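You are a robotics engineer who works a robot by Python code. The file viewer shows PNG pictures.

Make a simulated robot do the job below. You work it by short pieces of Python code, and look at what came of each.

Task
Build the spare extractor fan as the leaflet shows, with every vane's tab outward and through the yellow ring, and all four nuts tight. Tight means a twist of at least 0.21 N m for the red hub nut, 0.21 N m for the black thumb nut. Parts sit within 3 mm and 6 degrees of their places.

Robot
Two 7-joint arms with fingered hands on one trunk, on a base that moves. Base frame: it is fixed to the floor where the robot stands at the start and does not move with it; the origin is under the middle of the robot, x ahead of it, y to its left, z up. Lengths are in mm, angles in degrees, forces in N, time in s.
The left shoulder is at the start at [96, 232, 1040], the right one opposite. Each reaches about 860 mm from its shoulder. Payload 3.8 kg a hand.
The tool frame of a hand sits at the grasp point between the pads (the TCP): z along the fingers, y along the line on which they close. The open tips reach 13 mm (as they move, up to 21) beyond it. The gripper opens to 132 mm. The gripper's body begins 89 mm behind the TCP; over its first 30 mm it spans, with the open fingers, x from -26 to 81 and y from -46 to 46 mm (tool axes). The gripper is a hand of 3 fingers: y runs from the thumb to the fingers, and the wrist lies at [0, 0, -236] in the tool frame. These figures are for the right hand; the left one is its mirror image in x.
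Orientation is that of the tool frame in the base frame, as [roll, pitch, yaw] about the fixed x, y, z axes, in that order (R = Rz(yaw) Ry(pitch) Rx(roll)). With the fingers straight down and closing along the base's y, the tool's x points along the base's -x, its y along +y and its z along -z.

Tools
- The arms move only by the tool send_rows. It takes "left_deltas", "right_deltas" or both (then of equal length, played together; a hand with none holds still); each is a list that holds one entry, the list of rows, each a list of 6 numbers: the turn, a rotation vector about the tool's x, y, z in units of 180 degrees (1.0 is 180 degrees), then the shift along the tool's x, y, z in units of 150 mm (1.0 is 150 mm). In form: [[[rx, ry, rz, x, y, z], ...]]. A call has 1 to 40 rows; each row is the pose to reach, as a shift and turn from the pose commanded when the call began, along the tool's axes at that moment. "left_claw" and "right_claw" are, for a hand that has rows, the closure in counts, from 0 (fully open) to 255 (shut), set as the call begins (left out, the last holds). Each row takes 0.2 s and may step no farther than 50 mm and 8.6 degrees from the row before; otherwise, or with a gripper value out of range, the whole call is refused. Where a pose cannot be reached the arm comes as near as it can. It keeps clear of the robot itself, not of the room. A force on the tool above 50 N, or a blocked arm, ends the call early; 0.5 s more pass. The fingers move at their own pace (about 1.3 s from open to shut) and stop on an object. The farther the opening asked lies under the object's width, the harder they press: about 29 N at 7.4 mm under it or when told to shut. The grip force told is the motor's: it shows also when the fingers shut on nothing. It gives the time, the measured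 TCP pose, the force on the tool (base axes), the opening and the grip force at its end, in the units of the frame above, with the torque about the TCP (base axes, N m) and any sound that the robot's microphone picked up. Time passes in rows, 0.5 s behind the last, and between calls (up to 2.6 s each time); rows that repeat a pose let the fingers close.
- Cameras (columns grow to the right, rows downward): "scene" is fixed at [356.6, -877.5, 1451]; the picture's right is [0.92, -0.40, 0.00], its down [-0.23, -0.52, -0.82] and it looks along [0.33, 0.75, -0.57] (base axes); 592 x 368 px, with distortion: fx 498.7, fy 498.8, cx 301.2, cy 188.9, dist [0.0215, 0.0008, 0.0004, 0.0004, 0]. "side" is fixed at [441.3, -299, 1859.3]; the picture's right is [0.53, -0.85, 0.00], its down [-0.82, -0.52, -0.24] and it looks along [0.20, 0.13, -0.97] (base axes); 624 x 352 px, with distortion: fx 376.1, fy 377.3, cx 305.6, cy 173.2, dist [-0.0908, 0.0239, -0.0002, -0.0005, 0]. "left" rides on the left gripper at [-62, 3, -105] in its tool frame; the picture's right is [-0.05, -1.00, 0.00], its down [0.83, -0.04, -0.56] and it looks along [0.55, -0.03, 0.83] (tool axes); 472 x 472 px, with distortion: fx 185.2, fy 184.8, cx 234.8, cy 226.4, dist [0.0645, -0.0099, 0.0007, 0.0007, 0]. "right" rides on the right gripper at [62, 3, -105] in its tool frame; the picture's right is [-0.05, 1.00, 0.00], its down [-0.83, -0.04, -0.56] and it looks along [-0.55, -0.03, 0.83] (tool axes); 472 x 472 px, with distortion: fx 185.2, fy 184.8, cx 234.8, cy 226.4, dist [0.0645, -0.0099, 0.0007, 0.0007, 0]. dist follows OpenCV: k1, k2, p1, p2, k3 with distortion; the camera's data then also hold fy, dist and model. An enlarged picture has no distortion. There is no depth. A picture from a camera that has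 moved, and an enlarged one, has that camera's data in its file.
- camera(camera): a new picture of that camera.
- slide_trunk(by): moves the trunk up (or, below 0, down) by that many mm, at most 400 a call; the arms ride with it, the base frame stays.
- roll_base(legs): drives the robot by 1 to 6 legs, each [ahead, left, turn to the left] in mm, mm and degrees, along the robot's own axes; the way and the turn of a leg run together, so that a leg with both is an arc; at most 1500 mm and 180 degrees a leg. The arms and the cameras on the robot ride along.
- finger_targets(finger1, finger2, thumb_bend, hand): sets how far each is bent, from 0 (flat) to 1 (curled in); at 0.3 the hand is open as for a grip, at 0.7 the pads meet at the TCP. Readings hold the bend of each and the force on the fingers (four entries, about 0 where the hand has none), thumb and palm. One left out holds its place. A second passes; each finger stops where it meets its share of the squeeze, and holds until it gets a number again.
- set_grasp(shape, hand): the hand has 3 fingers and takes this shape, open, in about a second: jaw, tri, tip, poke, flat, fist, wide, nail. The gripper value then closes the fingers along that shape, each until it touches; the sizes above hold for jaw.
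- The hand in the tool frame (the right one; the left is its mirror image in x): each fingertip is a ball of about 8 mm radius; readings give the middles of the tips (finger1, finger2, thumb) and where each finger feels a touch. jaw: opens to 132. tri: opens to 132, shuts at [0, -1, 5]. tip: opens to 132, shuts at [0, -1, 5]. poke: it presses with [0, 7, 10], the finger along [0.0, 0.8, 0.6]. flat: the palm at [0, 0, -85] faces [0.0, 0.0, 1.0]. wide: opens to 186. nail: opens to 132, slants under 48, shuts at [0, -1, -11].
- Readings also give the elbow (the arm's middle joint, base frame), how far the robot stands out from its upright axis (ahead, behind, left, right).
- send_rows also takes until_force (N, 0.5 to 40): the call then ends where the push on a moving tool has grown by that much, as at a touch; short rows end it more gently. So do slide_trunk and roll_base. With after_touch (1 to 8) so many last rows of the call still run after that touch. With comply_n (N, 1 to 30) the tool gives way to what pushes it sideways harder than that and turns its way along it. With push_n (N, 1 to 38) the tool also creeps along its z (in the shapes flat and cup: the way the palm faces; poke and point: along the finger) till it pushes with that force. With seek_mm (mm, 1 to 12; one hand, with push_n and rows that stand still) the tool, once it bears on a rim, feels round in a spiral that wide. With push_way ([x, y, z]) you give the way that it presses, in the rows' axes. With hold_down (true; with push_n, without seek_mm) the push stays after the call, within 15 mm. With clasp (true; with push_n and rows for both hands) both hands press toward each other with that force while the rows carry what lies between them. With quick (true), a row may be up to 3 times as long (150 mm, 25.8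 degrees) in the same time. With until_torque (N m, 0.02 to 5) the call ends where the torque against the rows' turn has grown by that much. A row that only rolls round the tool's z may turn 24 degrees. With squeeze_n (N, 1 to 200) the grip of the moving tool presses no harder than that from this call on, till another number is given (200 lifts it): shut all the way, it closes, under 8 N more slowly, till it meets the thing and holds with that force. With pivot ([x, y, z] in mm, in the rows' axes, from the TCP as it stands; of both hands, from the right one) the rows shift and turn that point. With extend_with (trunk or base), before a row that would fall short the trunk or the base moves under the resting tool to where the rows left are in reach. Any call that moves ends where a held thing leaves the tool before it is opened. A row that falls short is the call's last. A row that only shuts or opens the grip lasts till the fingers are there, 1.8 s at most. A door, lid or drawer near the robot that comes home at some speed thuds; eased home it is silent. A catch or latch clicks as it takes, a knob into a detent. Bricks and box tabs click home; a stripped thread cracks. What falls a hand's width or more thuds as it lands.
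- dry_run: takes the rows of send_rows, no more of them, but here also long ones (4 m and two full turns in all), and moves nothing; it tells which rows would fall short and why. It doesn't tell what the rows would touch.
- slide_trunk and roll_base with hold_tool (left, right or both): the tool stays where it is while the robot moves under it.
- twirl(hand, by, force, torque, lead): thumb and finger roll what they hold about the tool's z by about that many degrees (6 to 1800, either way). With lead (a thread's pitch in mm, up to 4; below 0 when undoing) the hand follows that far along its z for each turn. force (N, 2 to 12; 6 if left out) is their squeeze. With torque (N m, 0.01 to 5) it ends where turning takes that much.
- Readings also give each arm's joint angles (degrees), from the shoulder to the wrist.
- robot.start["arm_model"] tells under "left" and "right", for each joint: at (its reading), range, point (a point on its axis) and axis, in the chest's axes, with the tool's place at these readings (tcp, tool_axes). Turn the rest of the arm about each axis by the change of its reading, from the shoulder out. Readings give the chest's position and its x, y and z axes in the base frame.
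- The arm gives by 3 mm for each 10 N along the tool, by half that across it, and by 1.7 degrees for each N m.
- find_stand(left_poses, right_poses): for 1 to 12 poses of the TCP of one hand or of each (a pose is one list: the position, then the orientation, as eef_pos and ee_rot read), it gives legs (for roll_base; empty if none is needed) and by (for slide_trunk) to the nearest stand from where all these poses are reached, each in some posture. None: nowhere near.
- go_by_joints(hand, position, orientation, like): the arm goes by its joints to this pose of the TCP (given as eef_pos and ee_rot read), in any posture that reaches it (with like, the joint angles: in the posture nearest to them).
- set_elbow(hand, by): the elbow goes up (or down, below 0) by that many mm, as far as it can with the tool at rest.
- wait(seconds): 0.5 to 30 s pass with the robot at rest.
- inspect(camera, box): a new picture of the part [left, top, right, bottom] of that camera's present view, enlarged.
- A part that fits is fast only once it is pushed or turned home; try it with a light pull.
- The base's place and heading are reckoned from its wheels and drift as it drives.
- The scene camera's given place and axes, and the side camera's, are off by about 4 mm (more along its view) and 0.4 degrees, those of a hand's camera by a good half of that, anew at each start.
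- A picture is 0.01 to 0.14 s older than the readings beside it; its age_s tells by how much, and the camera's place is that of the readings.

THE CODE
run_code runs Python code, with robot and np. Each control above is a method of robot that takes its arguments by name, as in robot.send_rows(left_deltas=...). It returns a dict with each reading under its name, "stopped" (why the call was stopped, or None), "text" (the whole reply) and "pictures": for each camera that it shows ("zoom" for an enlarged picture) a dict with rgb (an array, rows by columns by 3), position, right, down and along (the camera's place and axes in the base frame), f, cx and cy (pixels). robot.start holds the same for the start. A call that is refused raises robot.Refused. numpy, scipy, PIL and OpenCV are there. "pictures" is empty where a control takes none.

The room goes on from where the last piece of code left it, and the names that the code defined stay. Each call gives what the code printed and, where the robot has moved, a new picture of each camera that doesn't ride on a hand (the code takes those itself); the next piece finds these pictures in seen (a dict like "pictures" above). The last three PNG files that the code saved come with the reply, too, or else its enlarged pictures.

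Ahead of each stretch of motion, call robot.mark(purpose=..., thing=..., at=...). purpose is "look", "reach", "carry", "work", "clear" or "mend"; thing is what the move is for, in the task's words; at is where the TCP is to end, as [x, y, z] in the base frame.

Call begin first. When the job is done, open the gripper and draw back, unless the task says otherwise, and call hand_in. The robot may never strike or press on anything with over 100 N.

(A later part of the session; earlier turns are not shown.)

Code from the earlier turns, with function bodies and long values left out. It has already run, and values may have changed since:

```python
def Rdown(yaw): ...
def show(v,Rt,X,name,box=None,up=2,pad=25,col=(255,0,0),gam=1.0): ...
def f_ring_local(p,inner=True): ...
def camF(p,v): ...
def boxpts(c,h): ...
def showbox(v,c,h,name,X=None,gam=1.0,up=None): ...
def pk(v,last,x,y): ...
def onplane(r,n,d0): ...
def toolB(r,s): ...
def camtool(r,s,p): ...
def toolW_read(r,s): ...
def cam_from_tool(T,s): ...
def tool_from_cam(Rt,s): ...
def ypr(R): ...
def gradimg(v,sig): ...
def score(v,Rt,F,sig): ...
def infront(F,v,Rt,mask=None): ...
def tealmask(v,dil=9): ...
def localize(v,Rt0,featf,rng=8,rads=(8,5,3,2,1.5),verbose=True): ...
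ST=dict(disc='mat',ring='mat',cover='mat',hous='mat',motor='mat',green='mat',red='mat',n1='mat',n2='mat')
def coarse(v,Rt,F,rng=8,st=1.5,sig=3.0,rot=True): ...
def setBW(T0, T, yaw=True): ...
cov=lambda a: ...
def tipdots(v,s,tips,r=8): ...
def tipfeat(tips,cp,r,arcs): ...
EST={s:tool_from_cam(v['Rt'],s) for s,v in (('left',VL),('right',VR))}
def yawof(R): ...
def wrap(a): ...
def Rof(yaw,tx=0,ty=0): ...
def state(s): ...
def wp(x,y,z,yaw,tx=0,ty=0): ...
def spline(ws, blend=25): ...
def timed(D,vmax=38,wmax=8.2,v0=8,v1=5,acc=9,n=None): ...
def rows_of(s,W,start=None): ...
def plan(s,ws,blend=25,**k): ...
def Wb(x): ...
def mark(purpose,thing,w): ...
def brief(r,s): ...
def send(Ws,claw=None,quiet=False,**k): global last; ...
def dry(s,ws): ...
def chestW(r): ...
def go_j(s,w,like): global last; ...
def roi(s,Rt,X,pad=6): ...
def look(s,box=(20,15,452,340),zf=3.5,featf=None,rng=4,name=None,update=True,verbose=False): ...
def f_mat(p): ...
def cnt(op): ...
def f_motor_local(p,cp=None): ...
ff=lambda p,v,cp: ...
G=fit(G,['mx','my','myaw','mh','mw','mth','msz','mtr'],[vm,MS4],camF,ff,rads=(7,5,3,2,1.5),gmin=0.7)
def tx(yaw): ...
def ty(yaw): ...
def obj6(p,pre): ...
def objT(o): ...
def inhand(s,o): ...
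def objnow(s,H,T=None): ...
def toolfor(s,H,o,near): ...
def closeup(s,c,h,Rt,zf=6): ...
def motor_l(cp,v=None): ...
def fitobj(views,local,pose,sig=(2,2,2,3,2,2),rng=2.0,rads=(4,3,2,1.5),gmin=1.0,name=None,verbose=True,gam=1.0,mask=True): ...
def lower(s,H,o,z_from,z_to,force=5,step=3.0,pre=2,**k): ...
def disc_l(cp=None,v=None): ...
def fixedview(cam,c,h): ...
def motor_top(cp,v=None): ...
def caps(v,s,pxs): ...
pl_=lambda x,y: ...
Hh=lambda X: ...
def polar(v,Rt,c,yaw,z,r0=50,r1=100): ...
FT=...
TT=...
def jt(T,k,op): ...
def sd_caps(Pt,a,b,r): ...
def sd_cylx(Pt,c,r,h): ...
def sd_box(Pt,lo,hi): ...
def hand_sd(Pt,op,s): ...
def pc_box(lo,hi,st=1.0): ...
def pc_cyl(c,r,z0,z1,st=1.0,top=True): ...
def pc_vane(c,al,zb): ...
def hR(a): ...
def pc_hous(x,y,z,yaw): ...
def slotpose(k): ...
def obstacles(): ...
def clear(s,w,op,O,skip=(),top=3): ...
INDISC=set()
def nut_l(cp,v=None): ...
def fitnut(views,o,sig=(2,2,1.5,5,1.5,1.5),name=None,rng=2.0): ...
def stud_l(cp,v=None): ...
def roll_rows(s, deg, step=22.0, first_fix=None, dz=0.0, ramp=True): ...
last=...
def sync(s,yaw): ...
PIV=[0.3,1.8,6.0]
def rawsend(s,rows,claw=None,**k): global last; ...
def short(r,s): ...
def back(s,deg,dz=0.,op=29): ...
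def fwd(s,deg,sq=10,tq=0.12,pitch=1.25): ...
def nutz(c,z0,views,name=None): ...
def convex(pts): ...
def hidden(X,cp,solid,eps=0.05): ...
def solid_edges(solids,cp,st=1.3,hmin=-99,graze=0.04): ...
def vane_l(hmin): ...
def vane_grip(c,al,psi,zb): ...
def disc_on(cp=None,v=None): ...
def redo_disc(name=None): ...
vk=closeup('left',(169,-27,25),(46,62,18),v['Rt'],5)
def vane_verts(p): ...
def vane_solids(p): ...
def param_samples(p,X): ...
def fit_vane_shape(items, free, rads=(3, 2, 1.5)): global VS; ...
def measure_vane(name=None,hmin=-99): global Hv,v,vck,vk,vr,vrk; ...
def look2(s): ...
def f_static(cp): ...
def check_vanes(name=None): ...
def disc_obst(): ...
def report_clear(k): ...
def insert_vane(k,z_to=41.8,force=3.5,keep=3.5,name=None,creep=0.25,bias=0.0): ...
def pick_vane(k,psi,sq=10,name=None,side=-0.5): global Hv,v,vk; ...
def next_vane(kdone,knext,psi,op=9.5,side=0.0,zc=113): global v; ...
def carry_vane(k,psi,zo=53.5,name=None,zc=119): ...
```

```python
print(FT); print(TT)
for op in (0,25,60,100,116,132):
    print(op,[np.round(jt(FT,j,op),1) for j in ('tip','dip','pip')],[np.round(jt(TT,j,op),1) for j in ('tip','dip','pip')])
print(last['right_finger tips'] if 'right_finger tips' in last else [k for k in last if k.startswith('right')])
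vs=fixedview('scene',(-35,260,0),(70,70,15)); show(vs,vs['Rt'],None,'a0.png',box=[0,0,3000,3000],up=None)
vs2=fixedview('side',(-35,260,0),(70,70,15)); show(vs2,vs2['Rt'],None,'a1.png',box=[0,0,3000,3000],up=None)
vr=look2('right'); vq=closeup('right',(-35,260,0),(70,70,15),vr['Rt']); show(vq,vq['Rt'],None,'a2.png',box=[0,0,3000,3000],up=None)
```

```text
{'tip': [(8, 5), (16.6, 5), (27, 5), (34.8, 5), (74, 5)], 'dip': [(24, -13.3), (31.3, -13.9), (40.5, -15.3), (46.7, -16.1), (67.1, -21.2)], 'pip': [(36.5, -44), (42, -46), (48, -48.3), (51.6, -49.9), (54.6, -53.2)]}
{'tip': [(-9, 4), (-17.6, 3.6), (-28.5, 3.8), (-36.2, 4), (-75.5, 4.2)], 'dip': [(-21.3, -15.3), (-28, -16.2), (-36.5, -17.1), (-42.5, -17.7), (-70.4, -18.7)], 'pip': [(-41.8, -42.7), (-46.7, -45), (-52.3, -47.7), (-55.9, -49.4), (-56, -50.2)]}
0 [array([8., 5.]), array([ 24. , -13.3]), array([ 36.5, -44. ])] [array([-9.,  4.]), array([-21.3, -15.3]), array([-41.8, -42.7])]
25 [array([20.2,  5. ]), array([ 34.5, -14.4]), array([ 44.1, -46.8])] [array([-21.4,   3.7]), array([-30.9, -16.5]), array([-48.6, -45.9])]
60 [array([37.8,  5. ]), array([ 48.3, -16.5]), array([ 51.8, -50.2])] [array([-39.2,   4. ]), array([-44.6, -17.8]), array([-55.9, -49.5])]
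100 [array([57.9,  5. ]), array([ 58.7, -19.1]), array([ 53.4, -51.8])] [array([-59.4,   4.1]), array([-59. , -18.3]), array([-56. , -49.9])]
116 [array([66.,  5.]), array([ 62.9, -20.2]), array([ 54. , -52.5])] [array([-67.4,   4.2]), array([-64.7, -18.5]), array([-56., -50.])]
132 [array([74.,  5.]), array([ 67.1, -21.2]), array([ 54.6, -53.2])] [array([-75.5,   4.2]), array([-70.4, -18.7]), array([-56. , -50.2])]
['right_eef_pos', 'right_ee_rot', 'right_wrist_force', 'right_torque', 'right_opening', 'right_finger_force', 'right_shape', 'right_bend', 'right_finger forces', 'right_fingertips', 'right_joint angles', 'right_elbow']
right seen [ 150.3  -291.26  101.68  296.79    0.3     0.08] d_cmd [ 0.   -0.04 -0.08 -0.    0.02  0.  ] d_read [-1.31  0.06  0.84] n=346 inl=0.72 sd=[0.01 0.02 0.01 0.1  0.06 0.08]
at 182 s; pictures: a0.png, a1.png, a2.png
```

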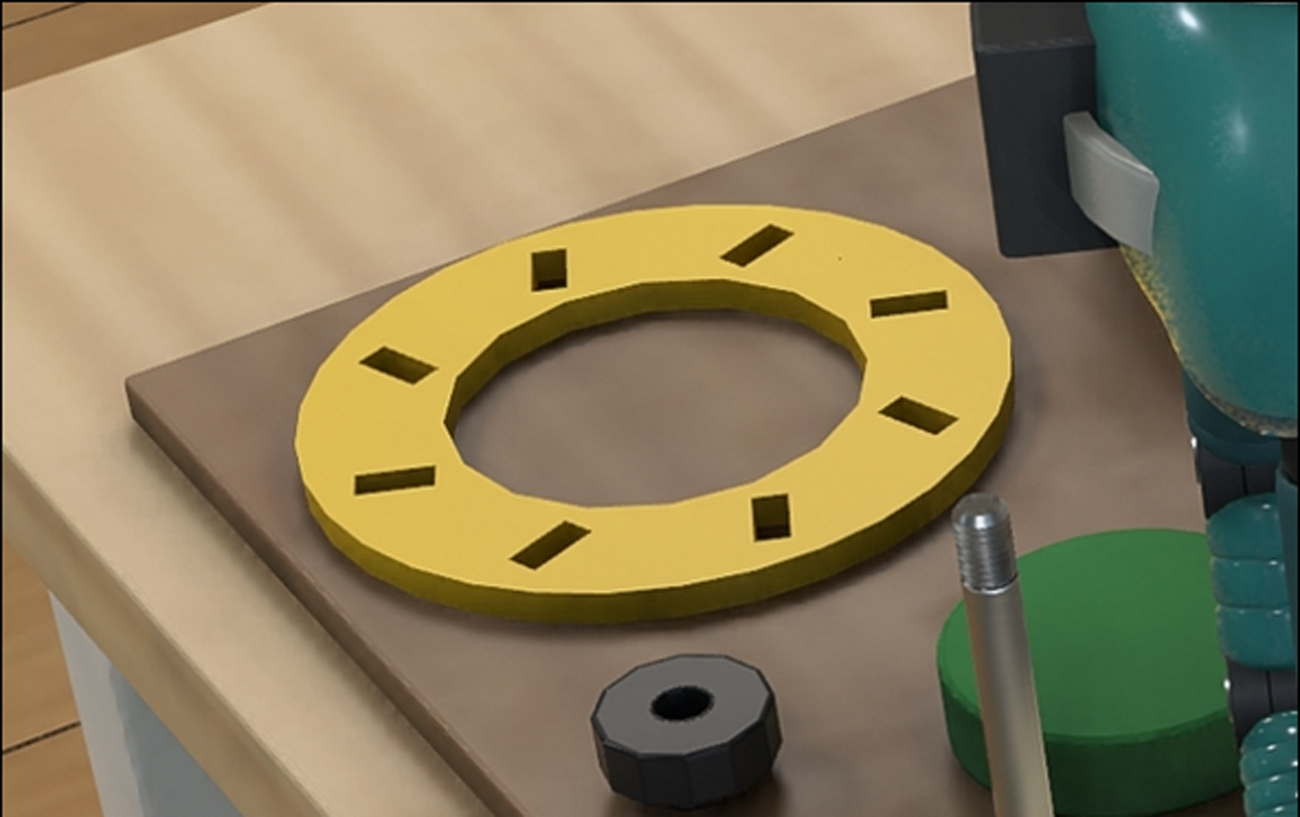

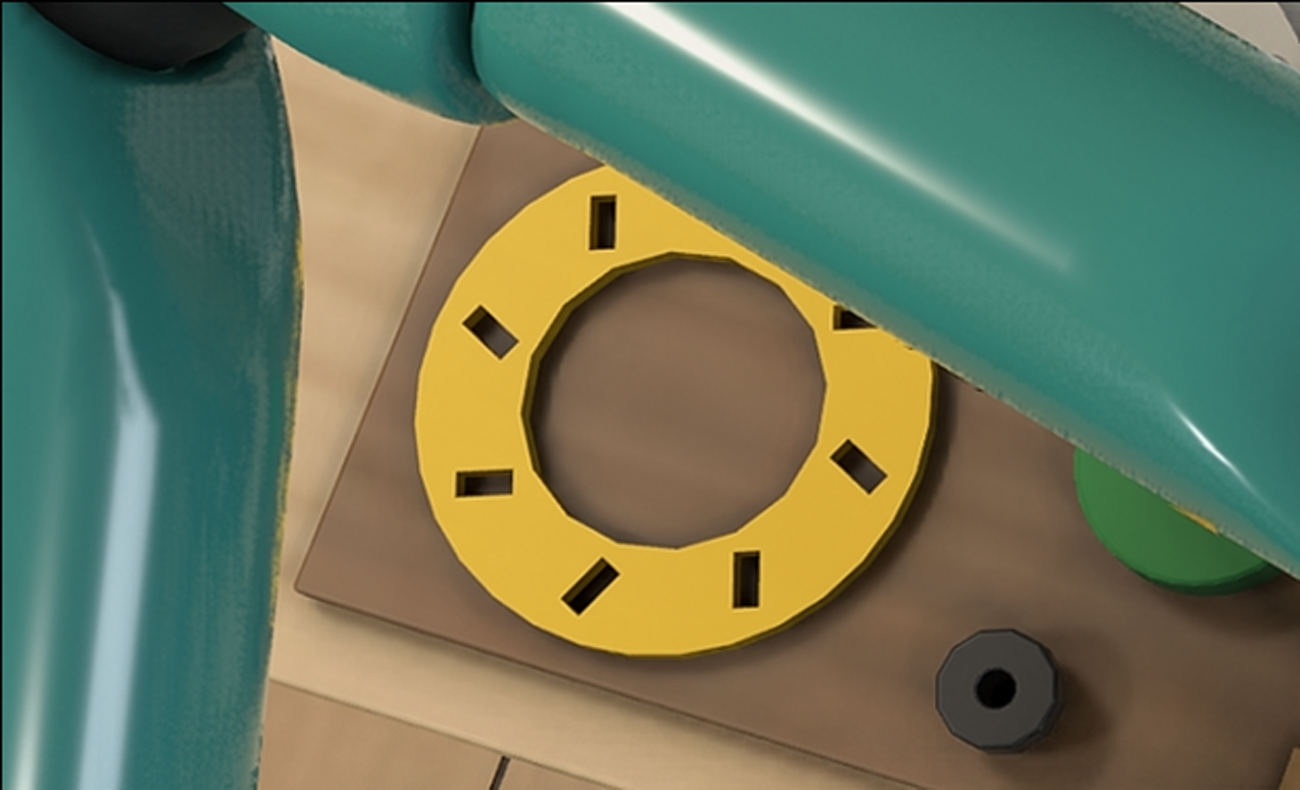

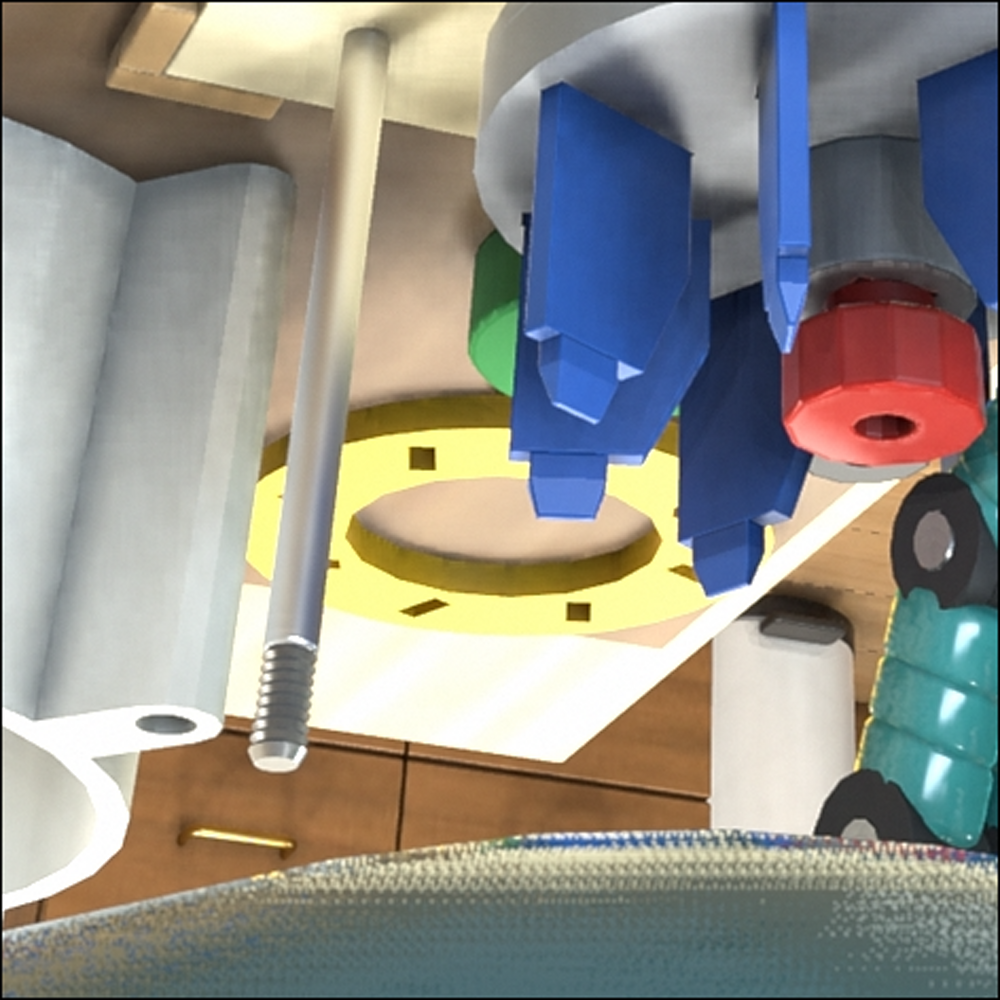

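```python
O=obstacles()
for psi in (135,150,225):
    g=wp(G['yx'],G['yy'],7.5,psi); print(psi,clear('left',g,132,O,top=3))
    dry('left',[wp(-41,2,118,154),wp(G['yx'],G['yy'],110,psi),g])
print(clear('left',wp(0.66,0,80,133.7),132,disc_obst(),top=3))
```

```text
135 [(21.9, 'n1', 'th_tip'), (27.7, 'hous', 'fb_dip'), (62.6, 'green', 'th_dip')]
every row is in reach
left fingertips at the last pose, as now bent (base frame): [[468.0, 90.0, 837.0], [447.0, 102.0, 837.0], [449.0, 81.0, 838.0]]
150 [(7.2, 'n1', 'th_tip'), (25.9, 'hous', 'cam'), (43.5, 'green', 'th_dip')]
every row is in reach
left fingertips at the last pose, as now bent (base frame): [[467.0, 93.0, 837.0], [444.0, 100.0, 837.0], [451.0, 80.0, 838.0]]
225 [(22.0, 'hous', 'th_dip'), (37.8, 'green', 'th_dip'), (76.9, 'n1', 'th_dip')]
every row is in reach
left fingertips at the last pose, as now bent (base frame): [[453.0, 103.0, 837.0], [441.0, 83.0, 837.0], [461.0, 84.0, 838.0]]
[(3.8, 'postA', 'fa_tip'), (11.1, 'postC', 'th_tip'), (14.7, 'dv1', 'fb_tip')]
at 182 s; pictures: scene, side
```

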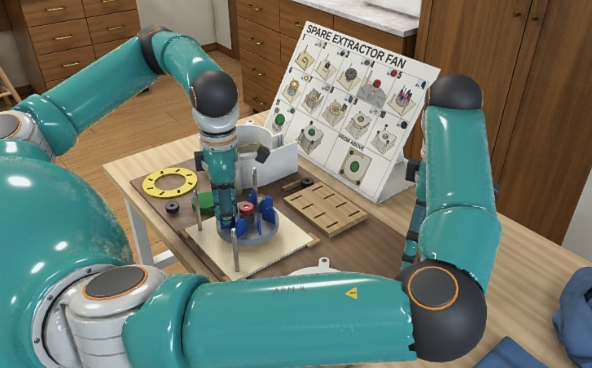

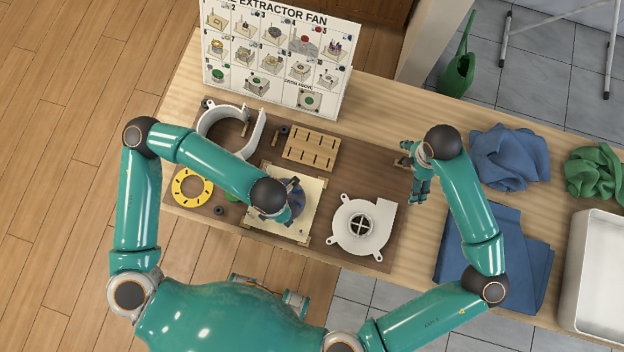

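```python
w0=state('left'); g=wp(G['yx'],G['yy'],7.5,135); mark('clear','vane',wp(-38,70,120,148))
w1=w0.copy(); w1[:3]+=-0.9*ty(w0[3])
W=np.vstack([[w1],plan('left',[np.r_[w1[:2],w1[2]+18,w1[3:]],np.r_[w1[:2],120,w1[3],0,0],wp(-38,70,120,148)],blend=[1,22],v0=4,v1=12,acc=9)])
O=disc_obst(); print('path',min(clear('left',w,8,O,top=1)+[(99,)] for w in W[5:]),len(W))
send({'left':W},claw={'left':cnt(8)},quiet=True); INDISC.add(4)
check_vanes(name=['cv0.png','cv1.png','cv2.png'])
```

```text
path [(20.0, 'postB', 'fa_tip'), (99,)] 7
right seen [ 150.12 -291.27  101.7   296.79    0.3     0.07] d_cmd [-0.17 -0.01  0.02  0.   -0.01 -0.01] d_read [-1.46  0.15  0.86] n=335 inl=0.65 sd=[0.01 0.02 0.01 0.1  0.06 0.08]
disc [ 0.65 -0.02 36.34 -1.19 -0.03 -0.01]
0 [ 41.73  -1.17  39.36 334.3   -0.01   0.38] d [ 0.04 -0.3 ] 0.5
1 [29.98 28.17 39.28 18.87 -0.29 -0.03] d [-0.3  -0.22] 0.1
2 [ 1.4  40.79 39.36 64.41 -0.19  0.19] d [-0.11 -0.23] 0.6
3 [-27.77  29.18  39.36 108.85  -0.15   0.32] d [-0.01 -0.42] 0.1
4 [-40.57   0.83  39.29 153.37  -0.34   0.18] d [-0.18 -0.  ] -0.4
5 [-29.23 -28.61  39.28 198.87  -0.43  -0.03] d [-0.26 -0.17] 0.1
6 [ -0.19 -41.13  39.33 243.34  -0.     0.  ] d [ 0.02 -0.07] -0.4
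7 [ 28.9  -30.05  39.41 288.64  -0.14   0.24] d [-0.16 -0.4 ] -0.1
at 185 s; pictures: scene, side, cv0.png, cv1.png, cv2.png
```

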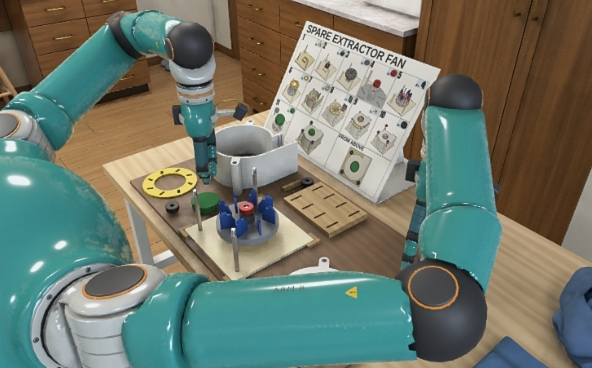

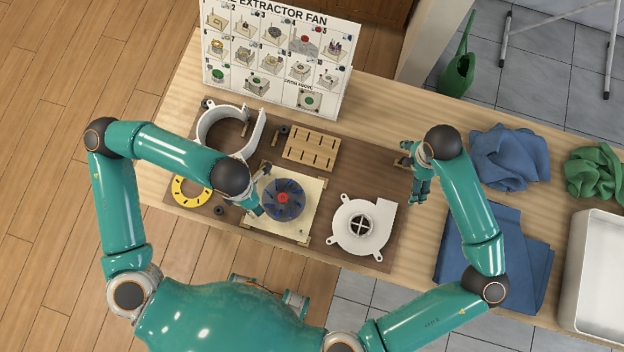

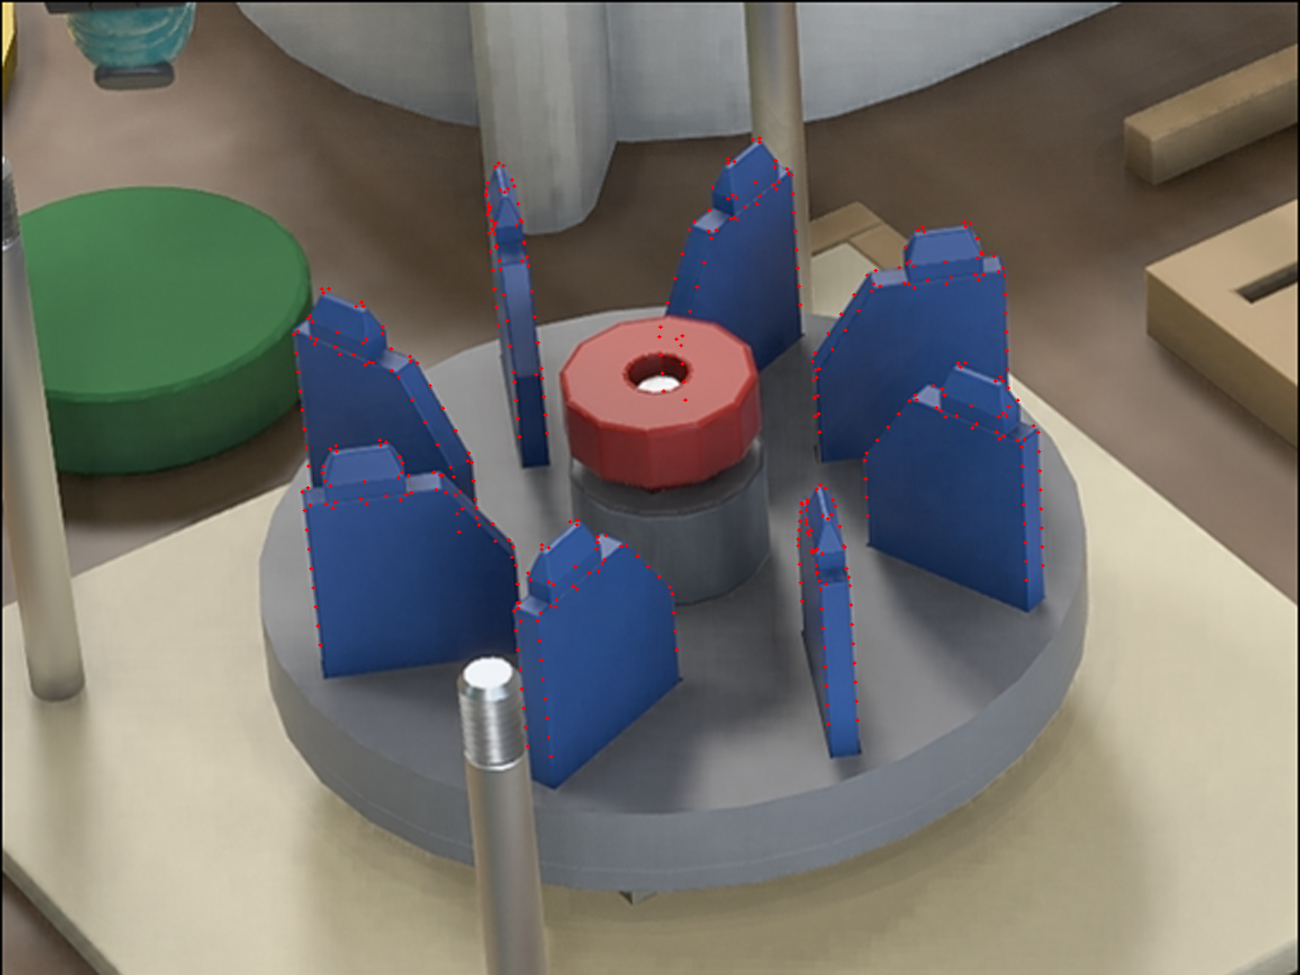

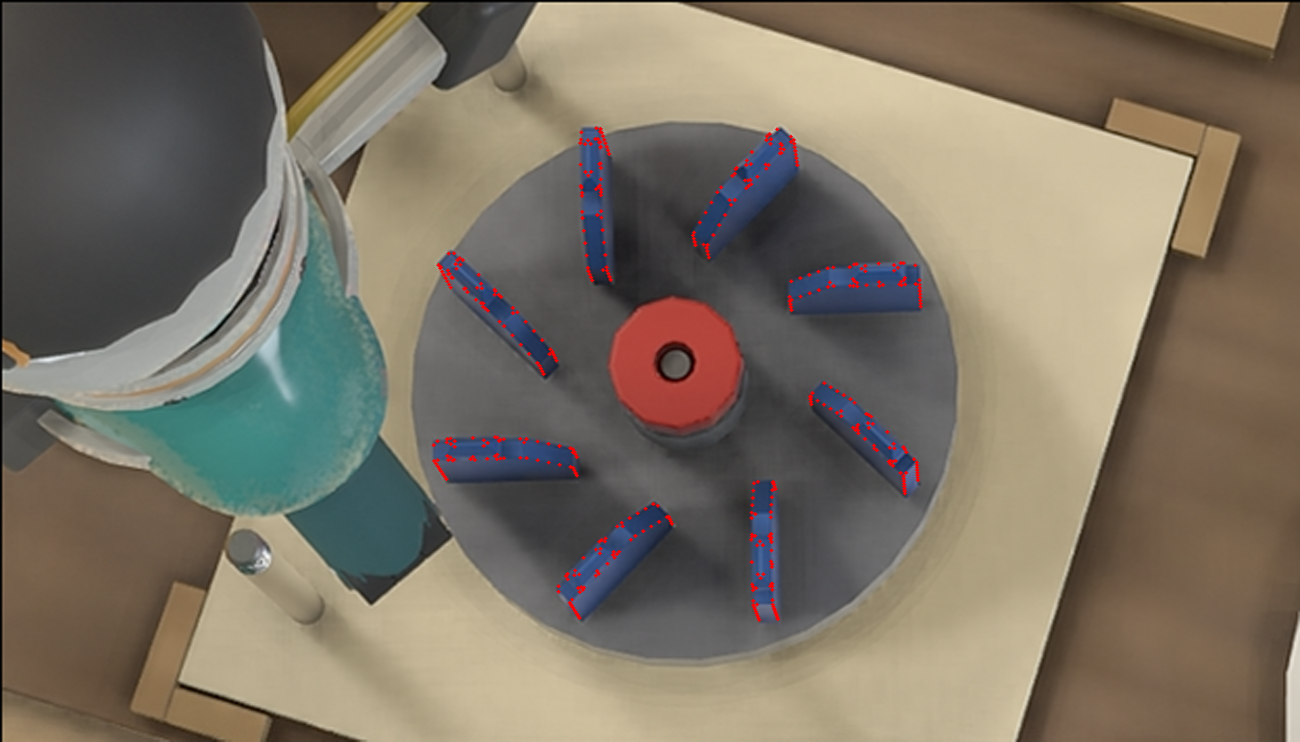

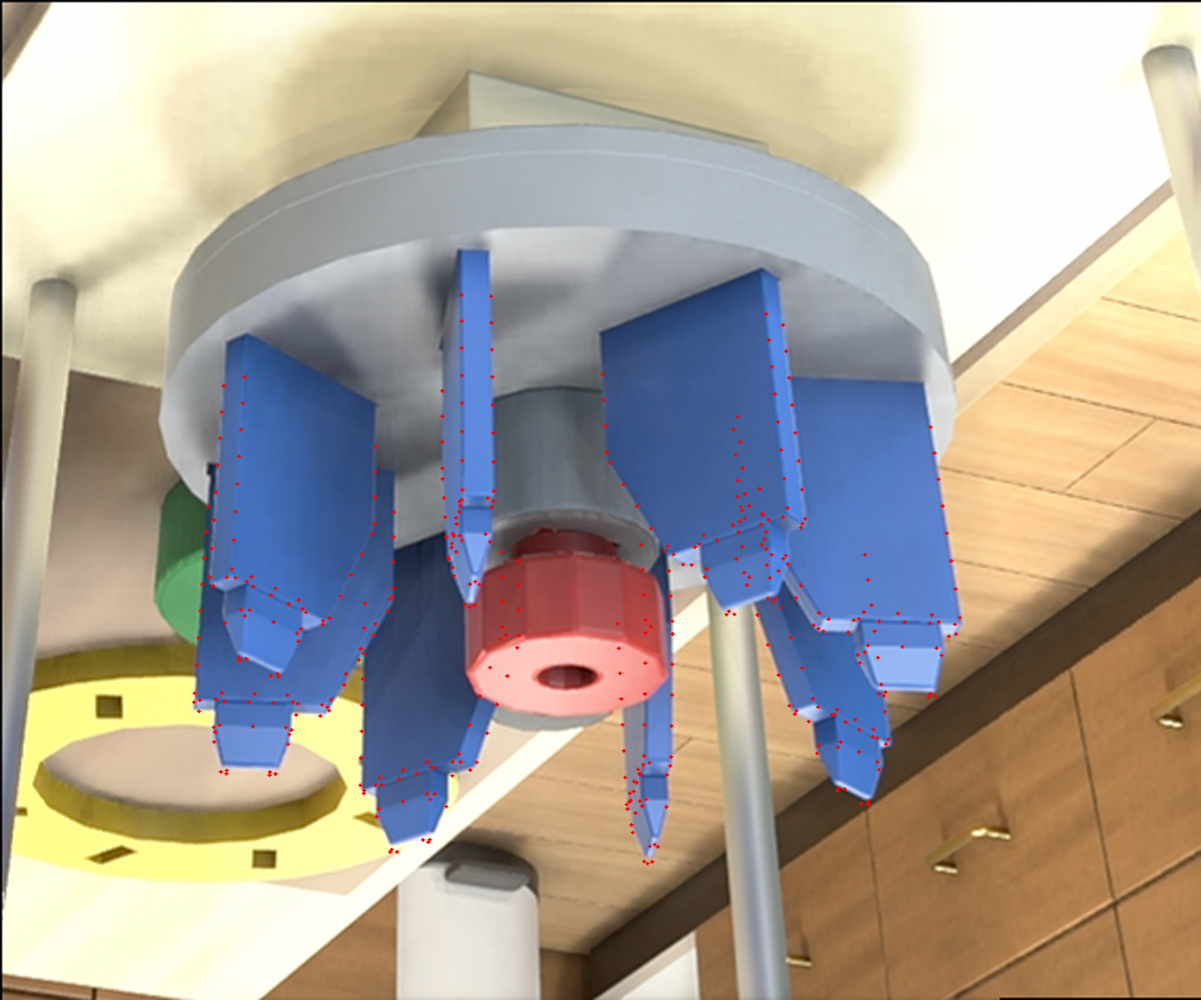

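```python
g=wp(G['yx'],G['yy'],7.5,135); mark('reach','yellow ring',g)
W=plan('left',[wp(G['yx'],G['yy'],116,135),wp(G['yx'],G['yy'],32,135)],blend=70,v0=14,v1=4,acc=9)
O=obstacles(); print(len(W),min(clear('left',w,132,O,top=1)+[(99,)] for w in W))
send({'left':W},claw={'left':0})
v=look('left',rng=4,name='a0.png')
```

```text
10 [(18.6, 'postB', 'th_tip'), (99,)]
[187.3] left read [-35.9  259.99  30.85] yaw 134.9 F [-0.34 -0.12  0.3 ] T [ 0.02  0.03 -0.01] open 132.2 grip 0.1 ff [0.0, 0.1, 0.0, 0.1, 0.0, 0.0] q [105.6, 98.3, -58.4, 137.0, -72.2, 89.7, -69.3] tips [[-11.8, 73.4, 5.5], [12.0, 74.0, 4.5], [-0.2, -74.7, 3.6]] trunk 163.0 stopped None
   >> left joints allow a turn about the tool's z of: [100.0, -240.0]
left seen [-35.18 260.68  29.99 134.94  -0.22   0.3 ] d_cmd [-0.08  0.12 -2.01 -0.06 -0.22  0.3 ] d_read [ 0.72  0.69 -0.85] n=145 inl=0.90 sd=[0.05 0.05 0.02 0.13 0.13 0.07]
at 187 s; pictures: scene, side, a0.png
```

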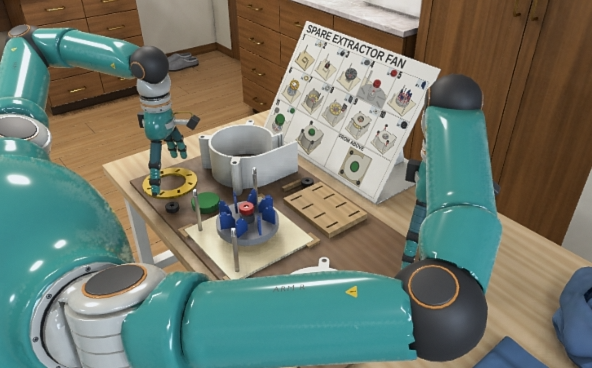

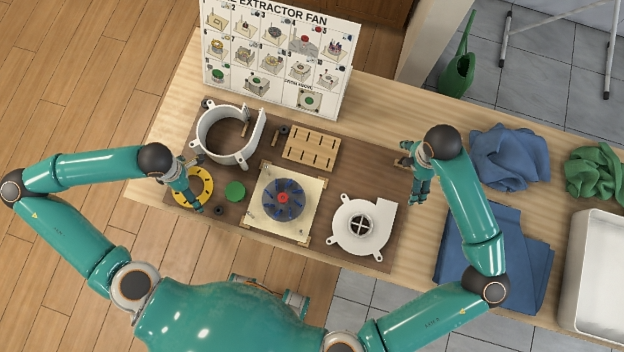

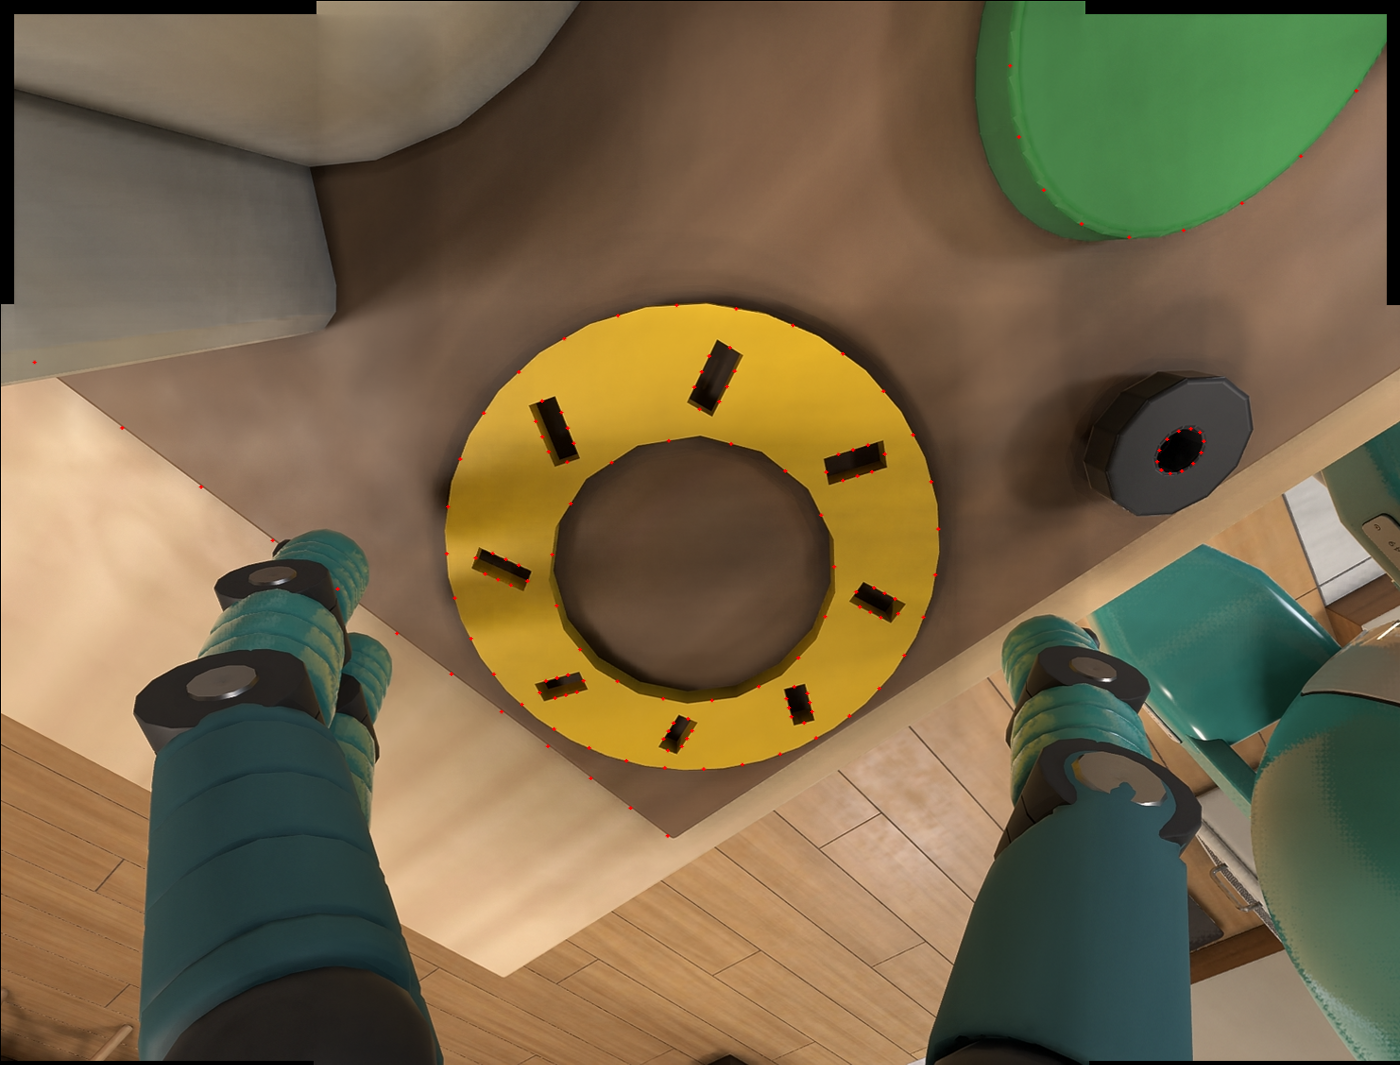

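```python
w=state('left'); g=wp(G['yx'],G['yy'],5.0,135)
zs=[26,21,16,12.5,10.5,9.3,8.3,7.4,6.6,5.8,5.0]
W=np.array([np.r_[g[:2],z,g[3:]] for z in zs])
send({'left':W},until_force=2.0)
v=look('left',rng=3)
vs=fixedview('scene',(-35,260,0),(80,80,15)); show(vs,vs['Rt'],None,'a0.png',box=[0,0,3000,3000],up=None)
```

```text
[189.9] left read [-35.49 259.57   6.45] yaw 134.9 F [0.13 0.48 1.5 ] T [ 0.02 -0.01 -0.01] open 132.2 grip 0.1 ff [0.5, 0.5, 0.0, 0.0, 0.5, 0.0] q [102.5, 97.6, -59.7, 138.5, -76.5, 87.2, -68.1] tips [[-11.8, 73.4, 5.5], [12.0, 74.0, 4.5], [-0.2, -74.7, 3.6]] trunk 163.0 stopped None
   >> left joints allow a turn about the tool's z of: [100.0, -240.0]
left seen [-35.32 259.97   6.54 134.97   0.19   0.03] d_cmd [-0.22 -0.58  1.54 -0.03  0.19  0.03] d_read [0.17 0.4  0.1 ] n=141 inl=0.85 sd=[0.04 0.04 0.02 0.1  0.09 0.06]
at 190 s; pictures: scene, side, a0.png
```

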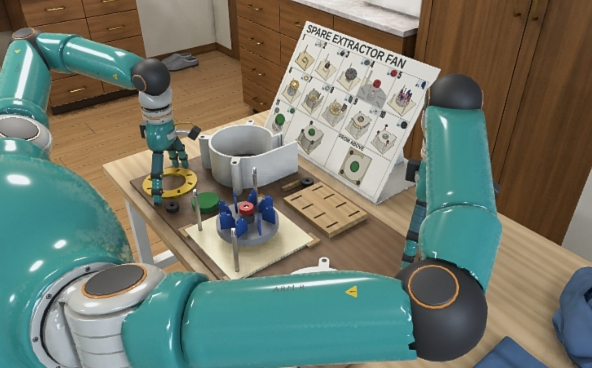

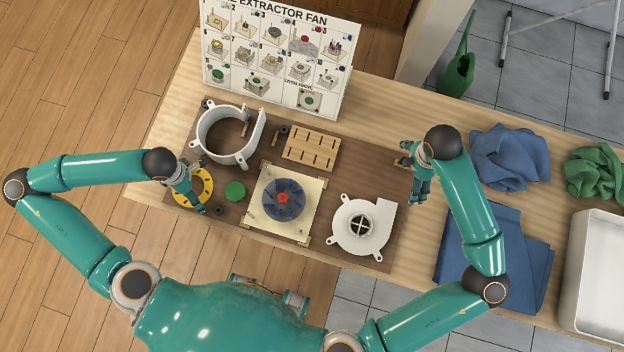

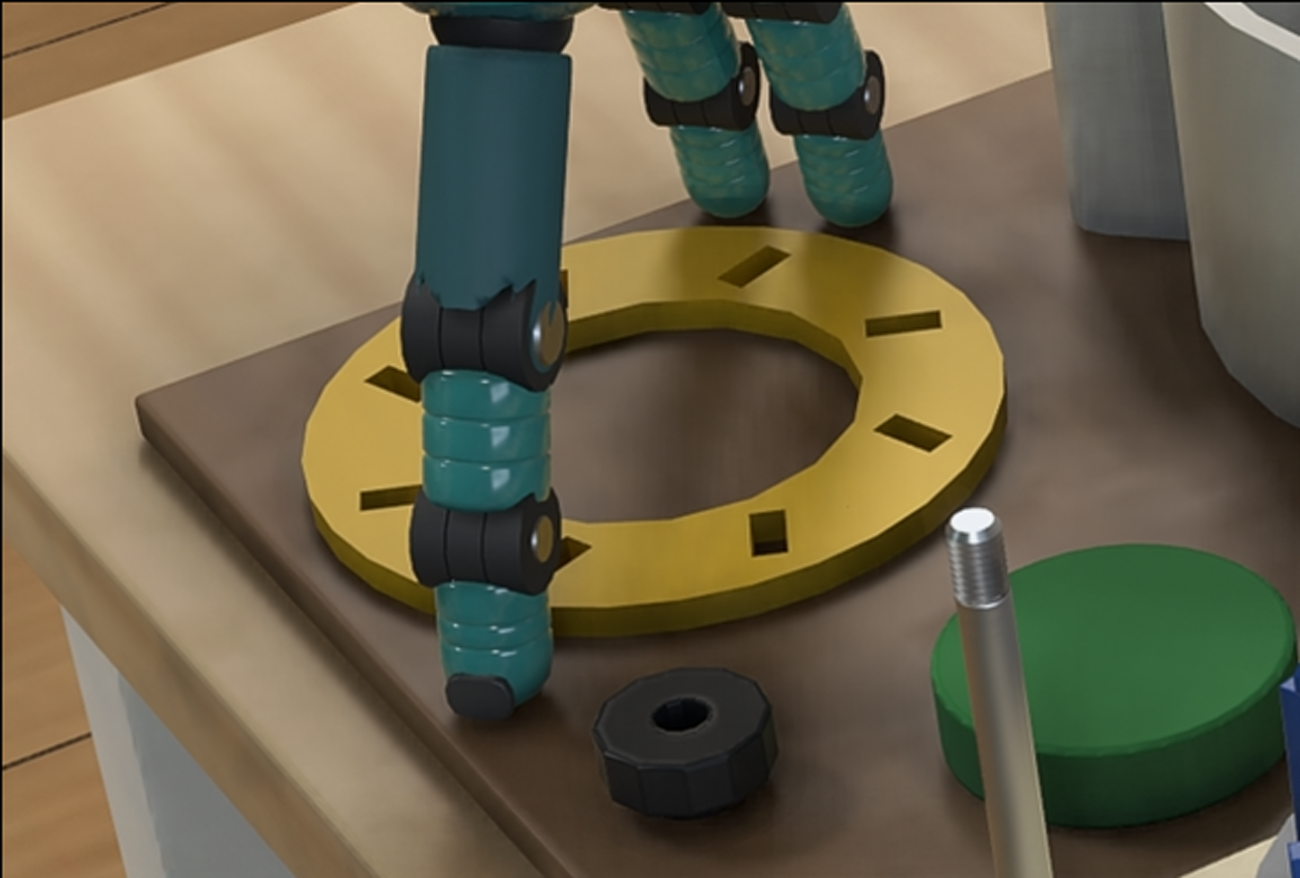

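```python
r=rawsend('left',[[0.]*6]*4,255,squeeze_n=9,push_n=3); brief(r,'left'); sync('left',135)
v=look('left',rng=3,name='a1.png')
vs=fixedview('scene',(-35,260,0),(80,80,15)); show(vs,vs['Rt'],None,'a0.png',box=[0,0,3000,3000],up=None)
```

```text
[191.7] left read [-35.54 259.38   6.95] yaw 134.9 F [ 0.61 -0.06  6.1 ] T [-0.01 -0.03 -0.01] open 112.0 grip 8.9 ff [4.1, 4.3, 0.1, 0.1, 7.7, 0.0] q [102.5, 97.6, -59.7, 138.5, -76.5, 87.2, -68.1] tips [[-11.9, 63.5, 4.9], [11.4, 63.1, 4.9], [0.0, -66.0, 5.0]] trunk 163.0 stopped None
   >> left joints allow a turn about the tool's z of: [100.0, -240.0]
left seen [-34.14 261.32   6.93 134.8    0.09   0.05] d_cmd [ 1.41  1.94 -0.02 -0.12 -0.05  0.05] d_read [ 1.41  1.94 -0.02] n=141 inl=0.84 sd=[0.04 0.04 0.02 0.09 0.1  0.07]
at 192 s; pictures: scene, side, a1.png, a0.png
```

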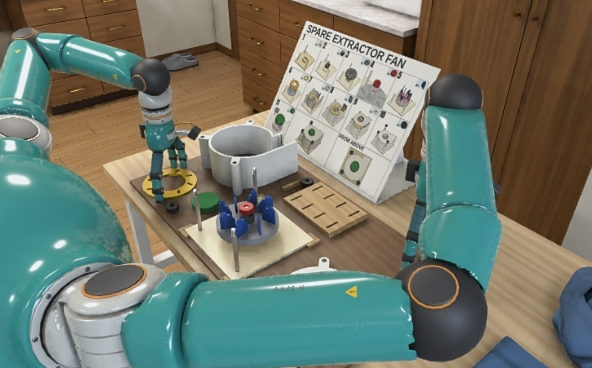

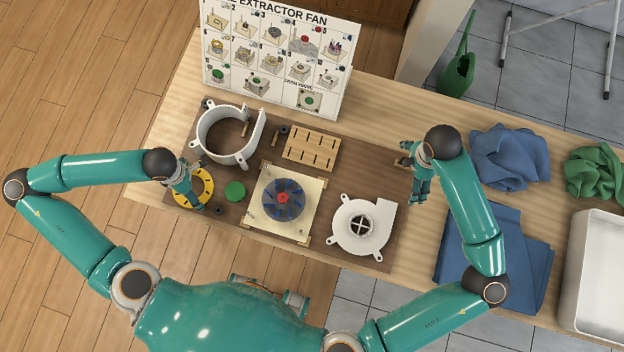

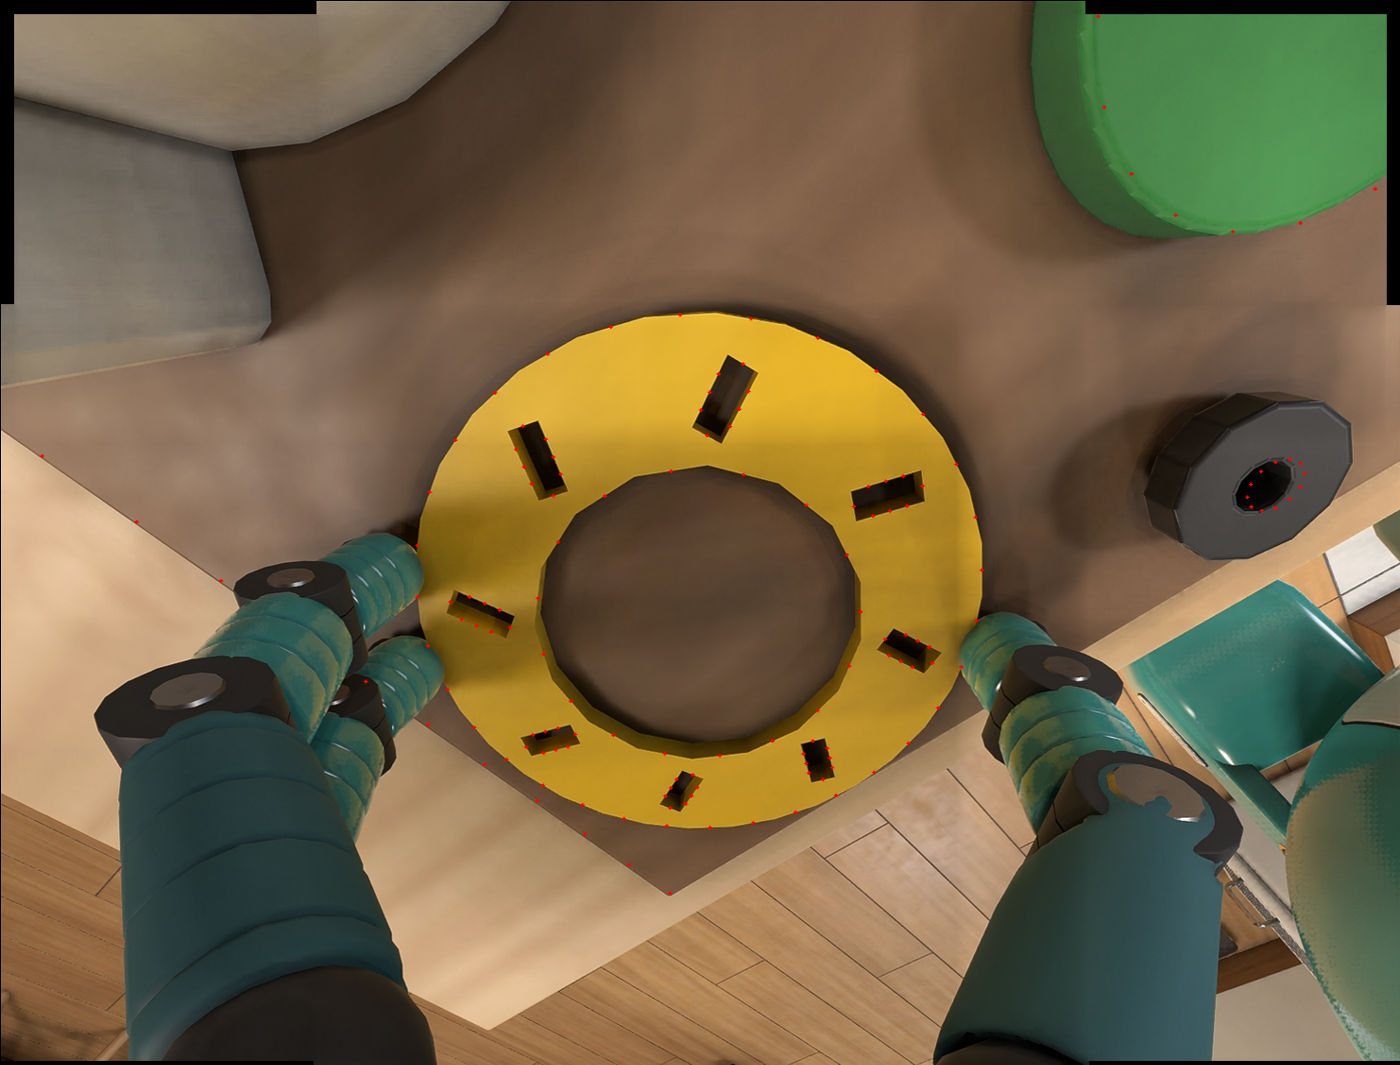

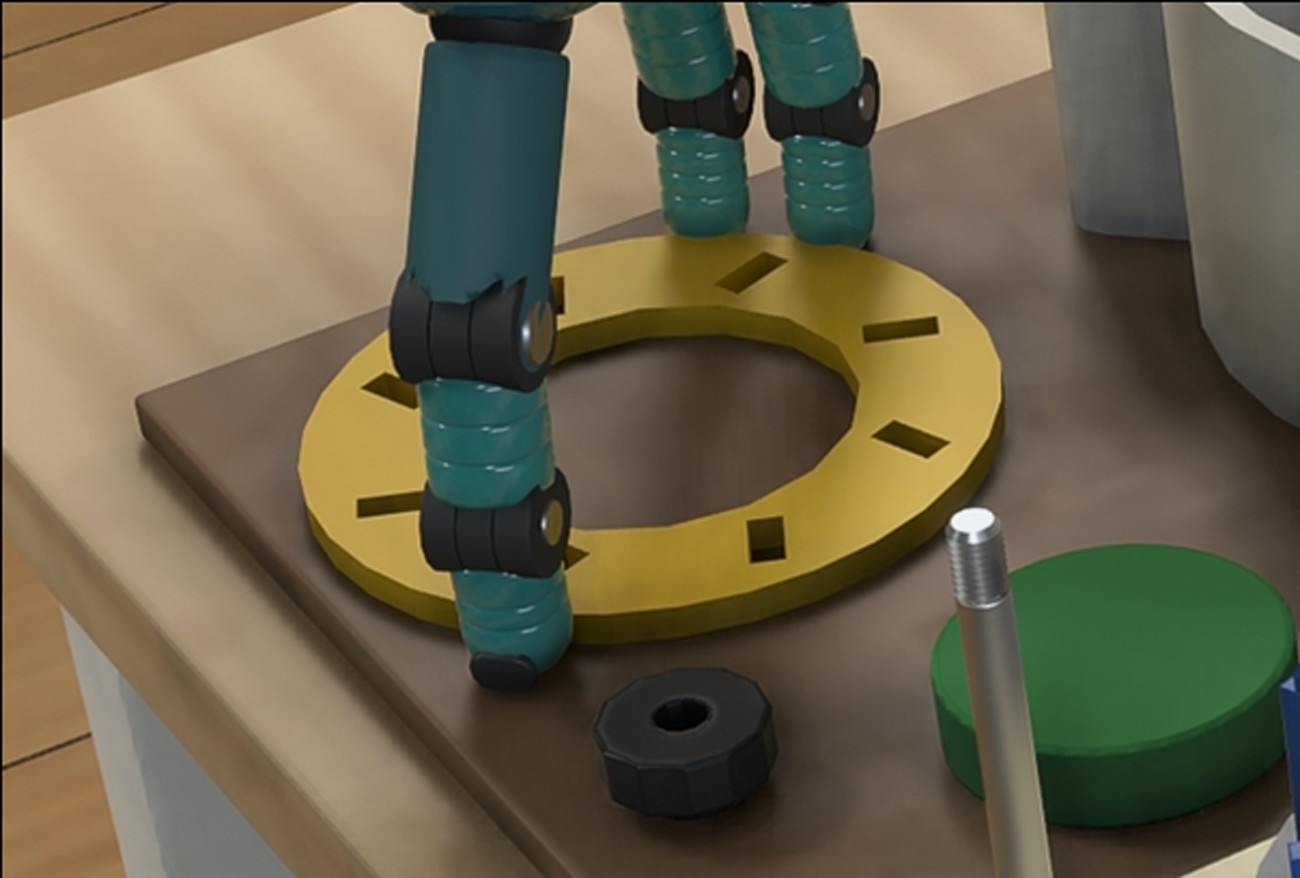

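```python
ring_l=lambda cp,v=None: f_ring_local(G)
o=fitobj([v],ring_l,[G['yx'],G['yy'],G['yz'],G['yyaw'],0,0],sig=(1,1,1,1,1,1),rng=0,rads=(3,2,1.5)); Hr=inhand('left',o); print(Hr[1],ypr(Hr[0]@Rdown(0)))
EST['left']=(EST['left'][0],np.array([-35.35,259.9,6.9])); ST['ring']='hand'
mark('carry','yellow ring',wp(0.66,0,79,178.7))
w=state('left'); W=np.array([np.r_[w[:2],w[2]+d,w[3:]] for d in (2,6,12,18)])
send({'left':W})
def ring_inhand(name=None):
    global Hr,vk
    Rt=cam_from_tool(EST['left'],'left'); o=objnow('left',Hr); vk=closeup('left',o[:3],(62,62,4),Rt,zf=4)
    o=fitobj([vk],ring_l,o,sig=(1,1,1.5,1,1.5,1.5),rng=0.8,name=name); Hr=inhand('left',o); print('ring in hand',Hr[1],ypr(Hr[0]@Rdown(0))); return o
ring_inhand(['a0.png'])
vs=fixedview('scene',(-35,260,10),(80,80,25)); show(vs,vs['Rt'],None,'a1.png',box=[0,0,3000,3000],up=None)
```

```text
[('left', 112, 112, 0.11)]
ox=-35.10(0.02) oy=260.56(0.02) oz=0.31(0.04) oyaw=0.10(0.02) otx=-0.07(0.05) oty=0.05(0.05)
[ 0.13 -1.22  6.62] [ -0.11   0.11 134.7 ]
[193.1] left read [-35.76 259.33  20.05] yaw 134.9 F [ 0.    0.41 -0.2 ] T [-0.01 -0.01  0.  ] open 91.2 grip 0.0 ff [0.0, 0.0, 0.1, 0.0, 0.0, 0.0] q [103.7, 97.8, -58.3, 138.0, -74.3, 88.8, -68.4] tips [[-11.8, 52.9, 4.5], [12.0, 51.5, 5.1], [-0.5, -54.2, 5.0]] trunk 162.0 stopped stopped in row 4 (left hand): the held thing left the tool; the commanded pose is now the measured one
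   >> left joints allow a turn about the tool's z of: [100.0, -240.0] | stopped in row 4 (left hand): the held thing left the tool; the commanded pose is now the measured one
[('left', 29, 85, 0.35)]
ox=-36.23(0.05) oy=257.65(0.05) oz=13.30(0.11) oyaw=1.69(0.06) otx=1.16(0.12) oty=0.39(0.11)
ring in hand [-0.88 -1.53  6.74] [  0.45  -0.9  133.23]
at 196 s; pictures: scene, side, a0.png, a1.png
```

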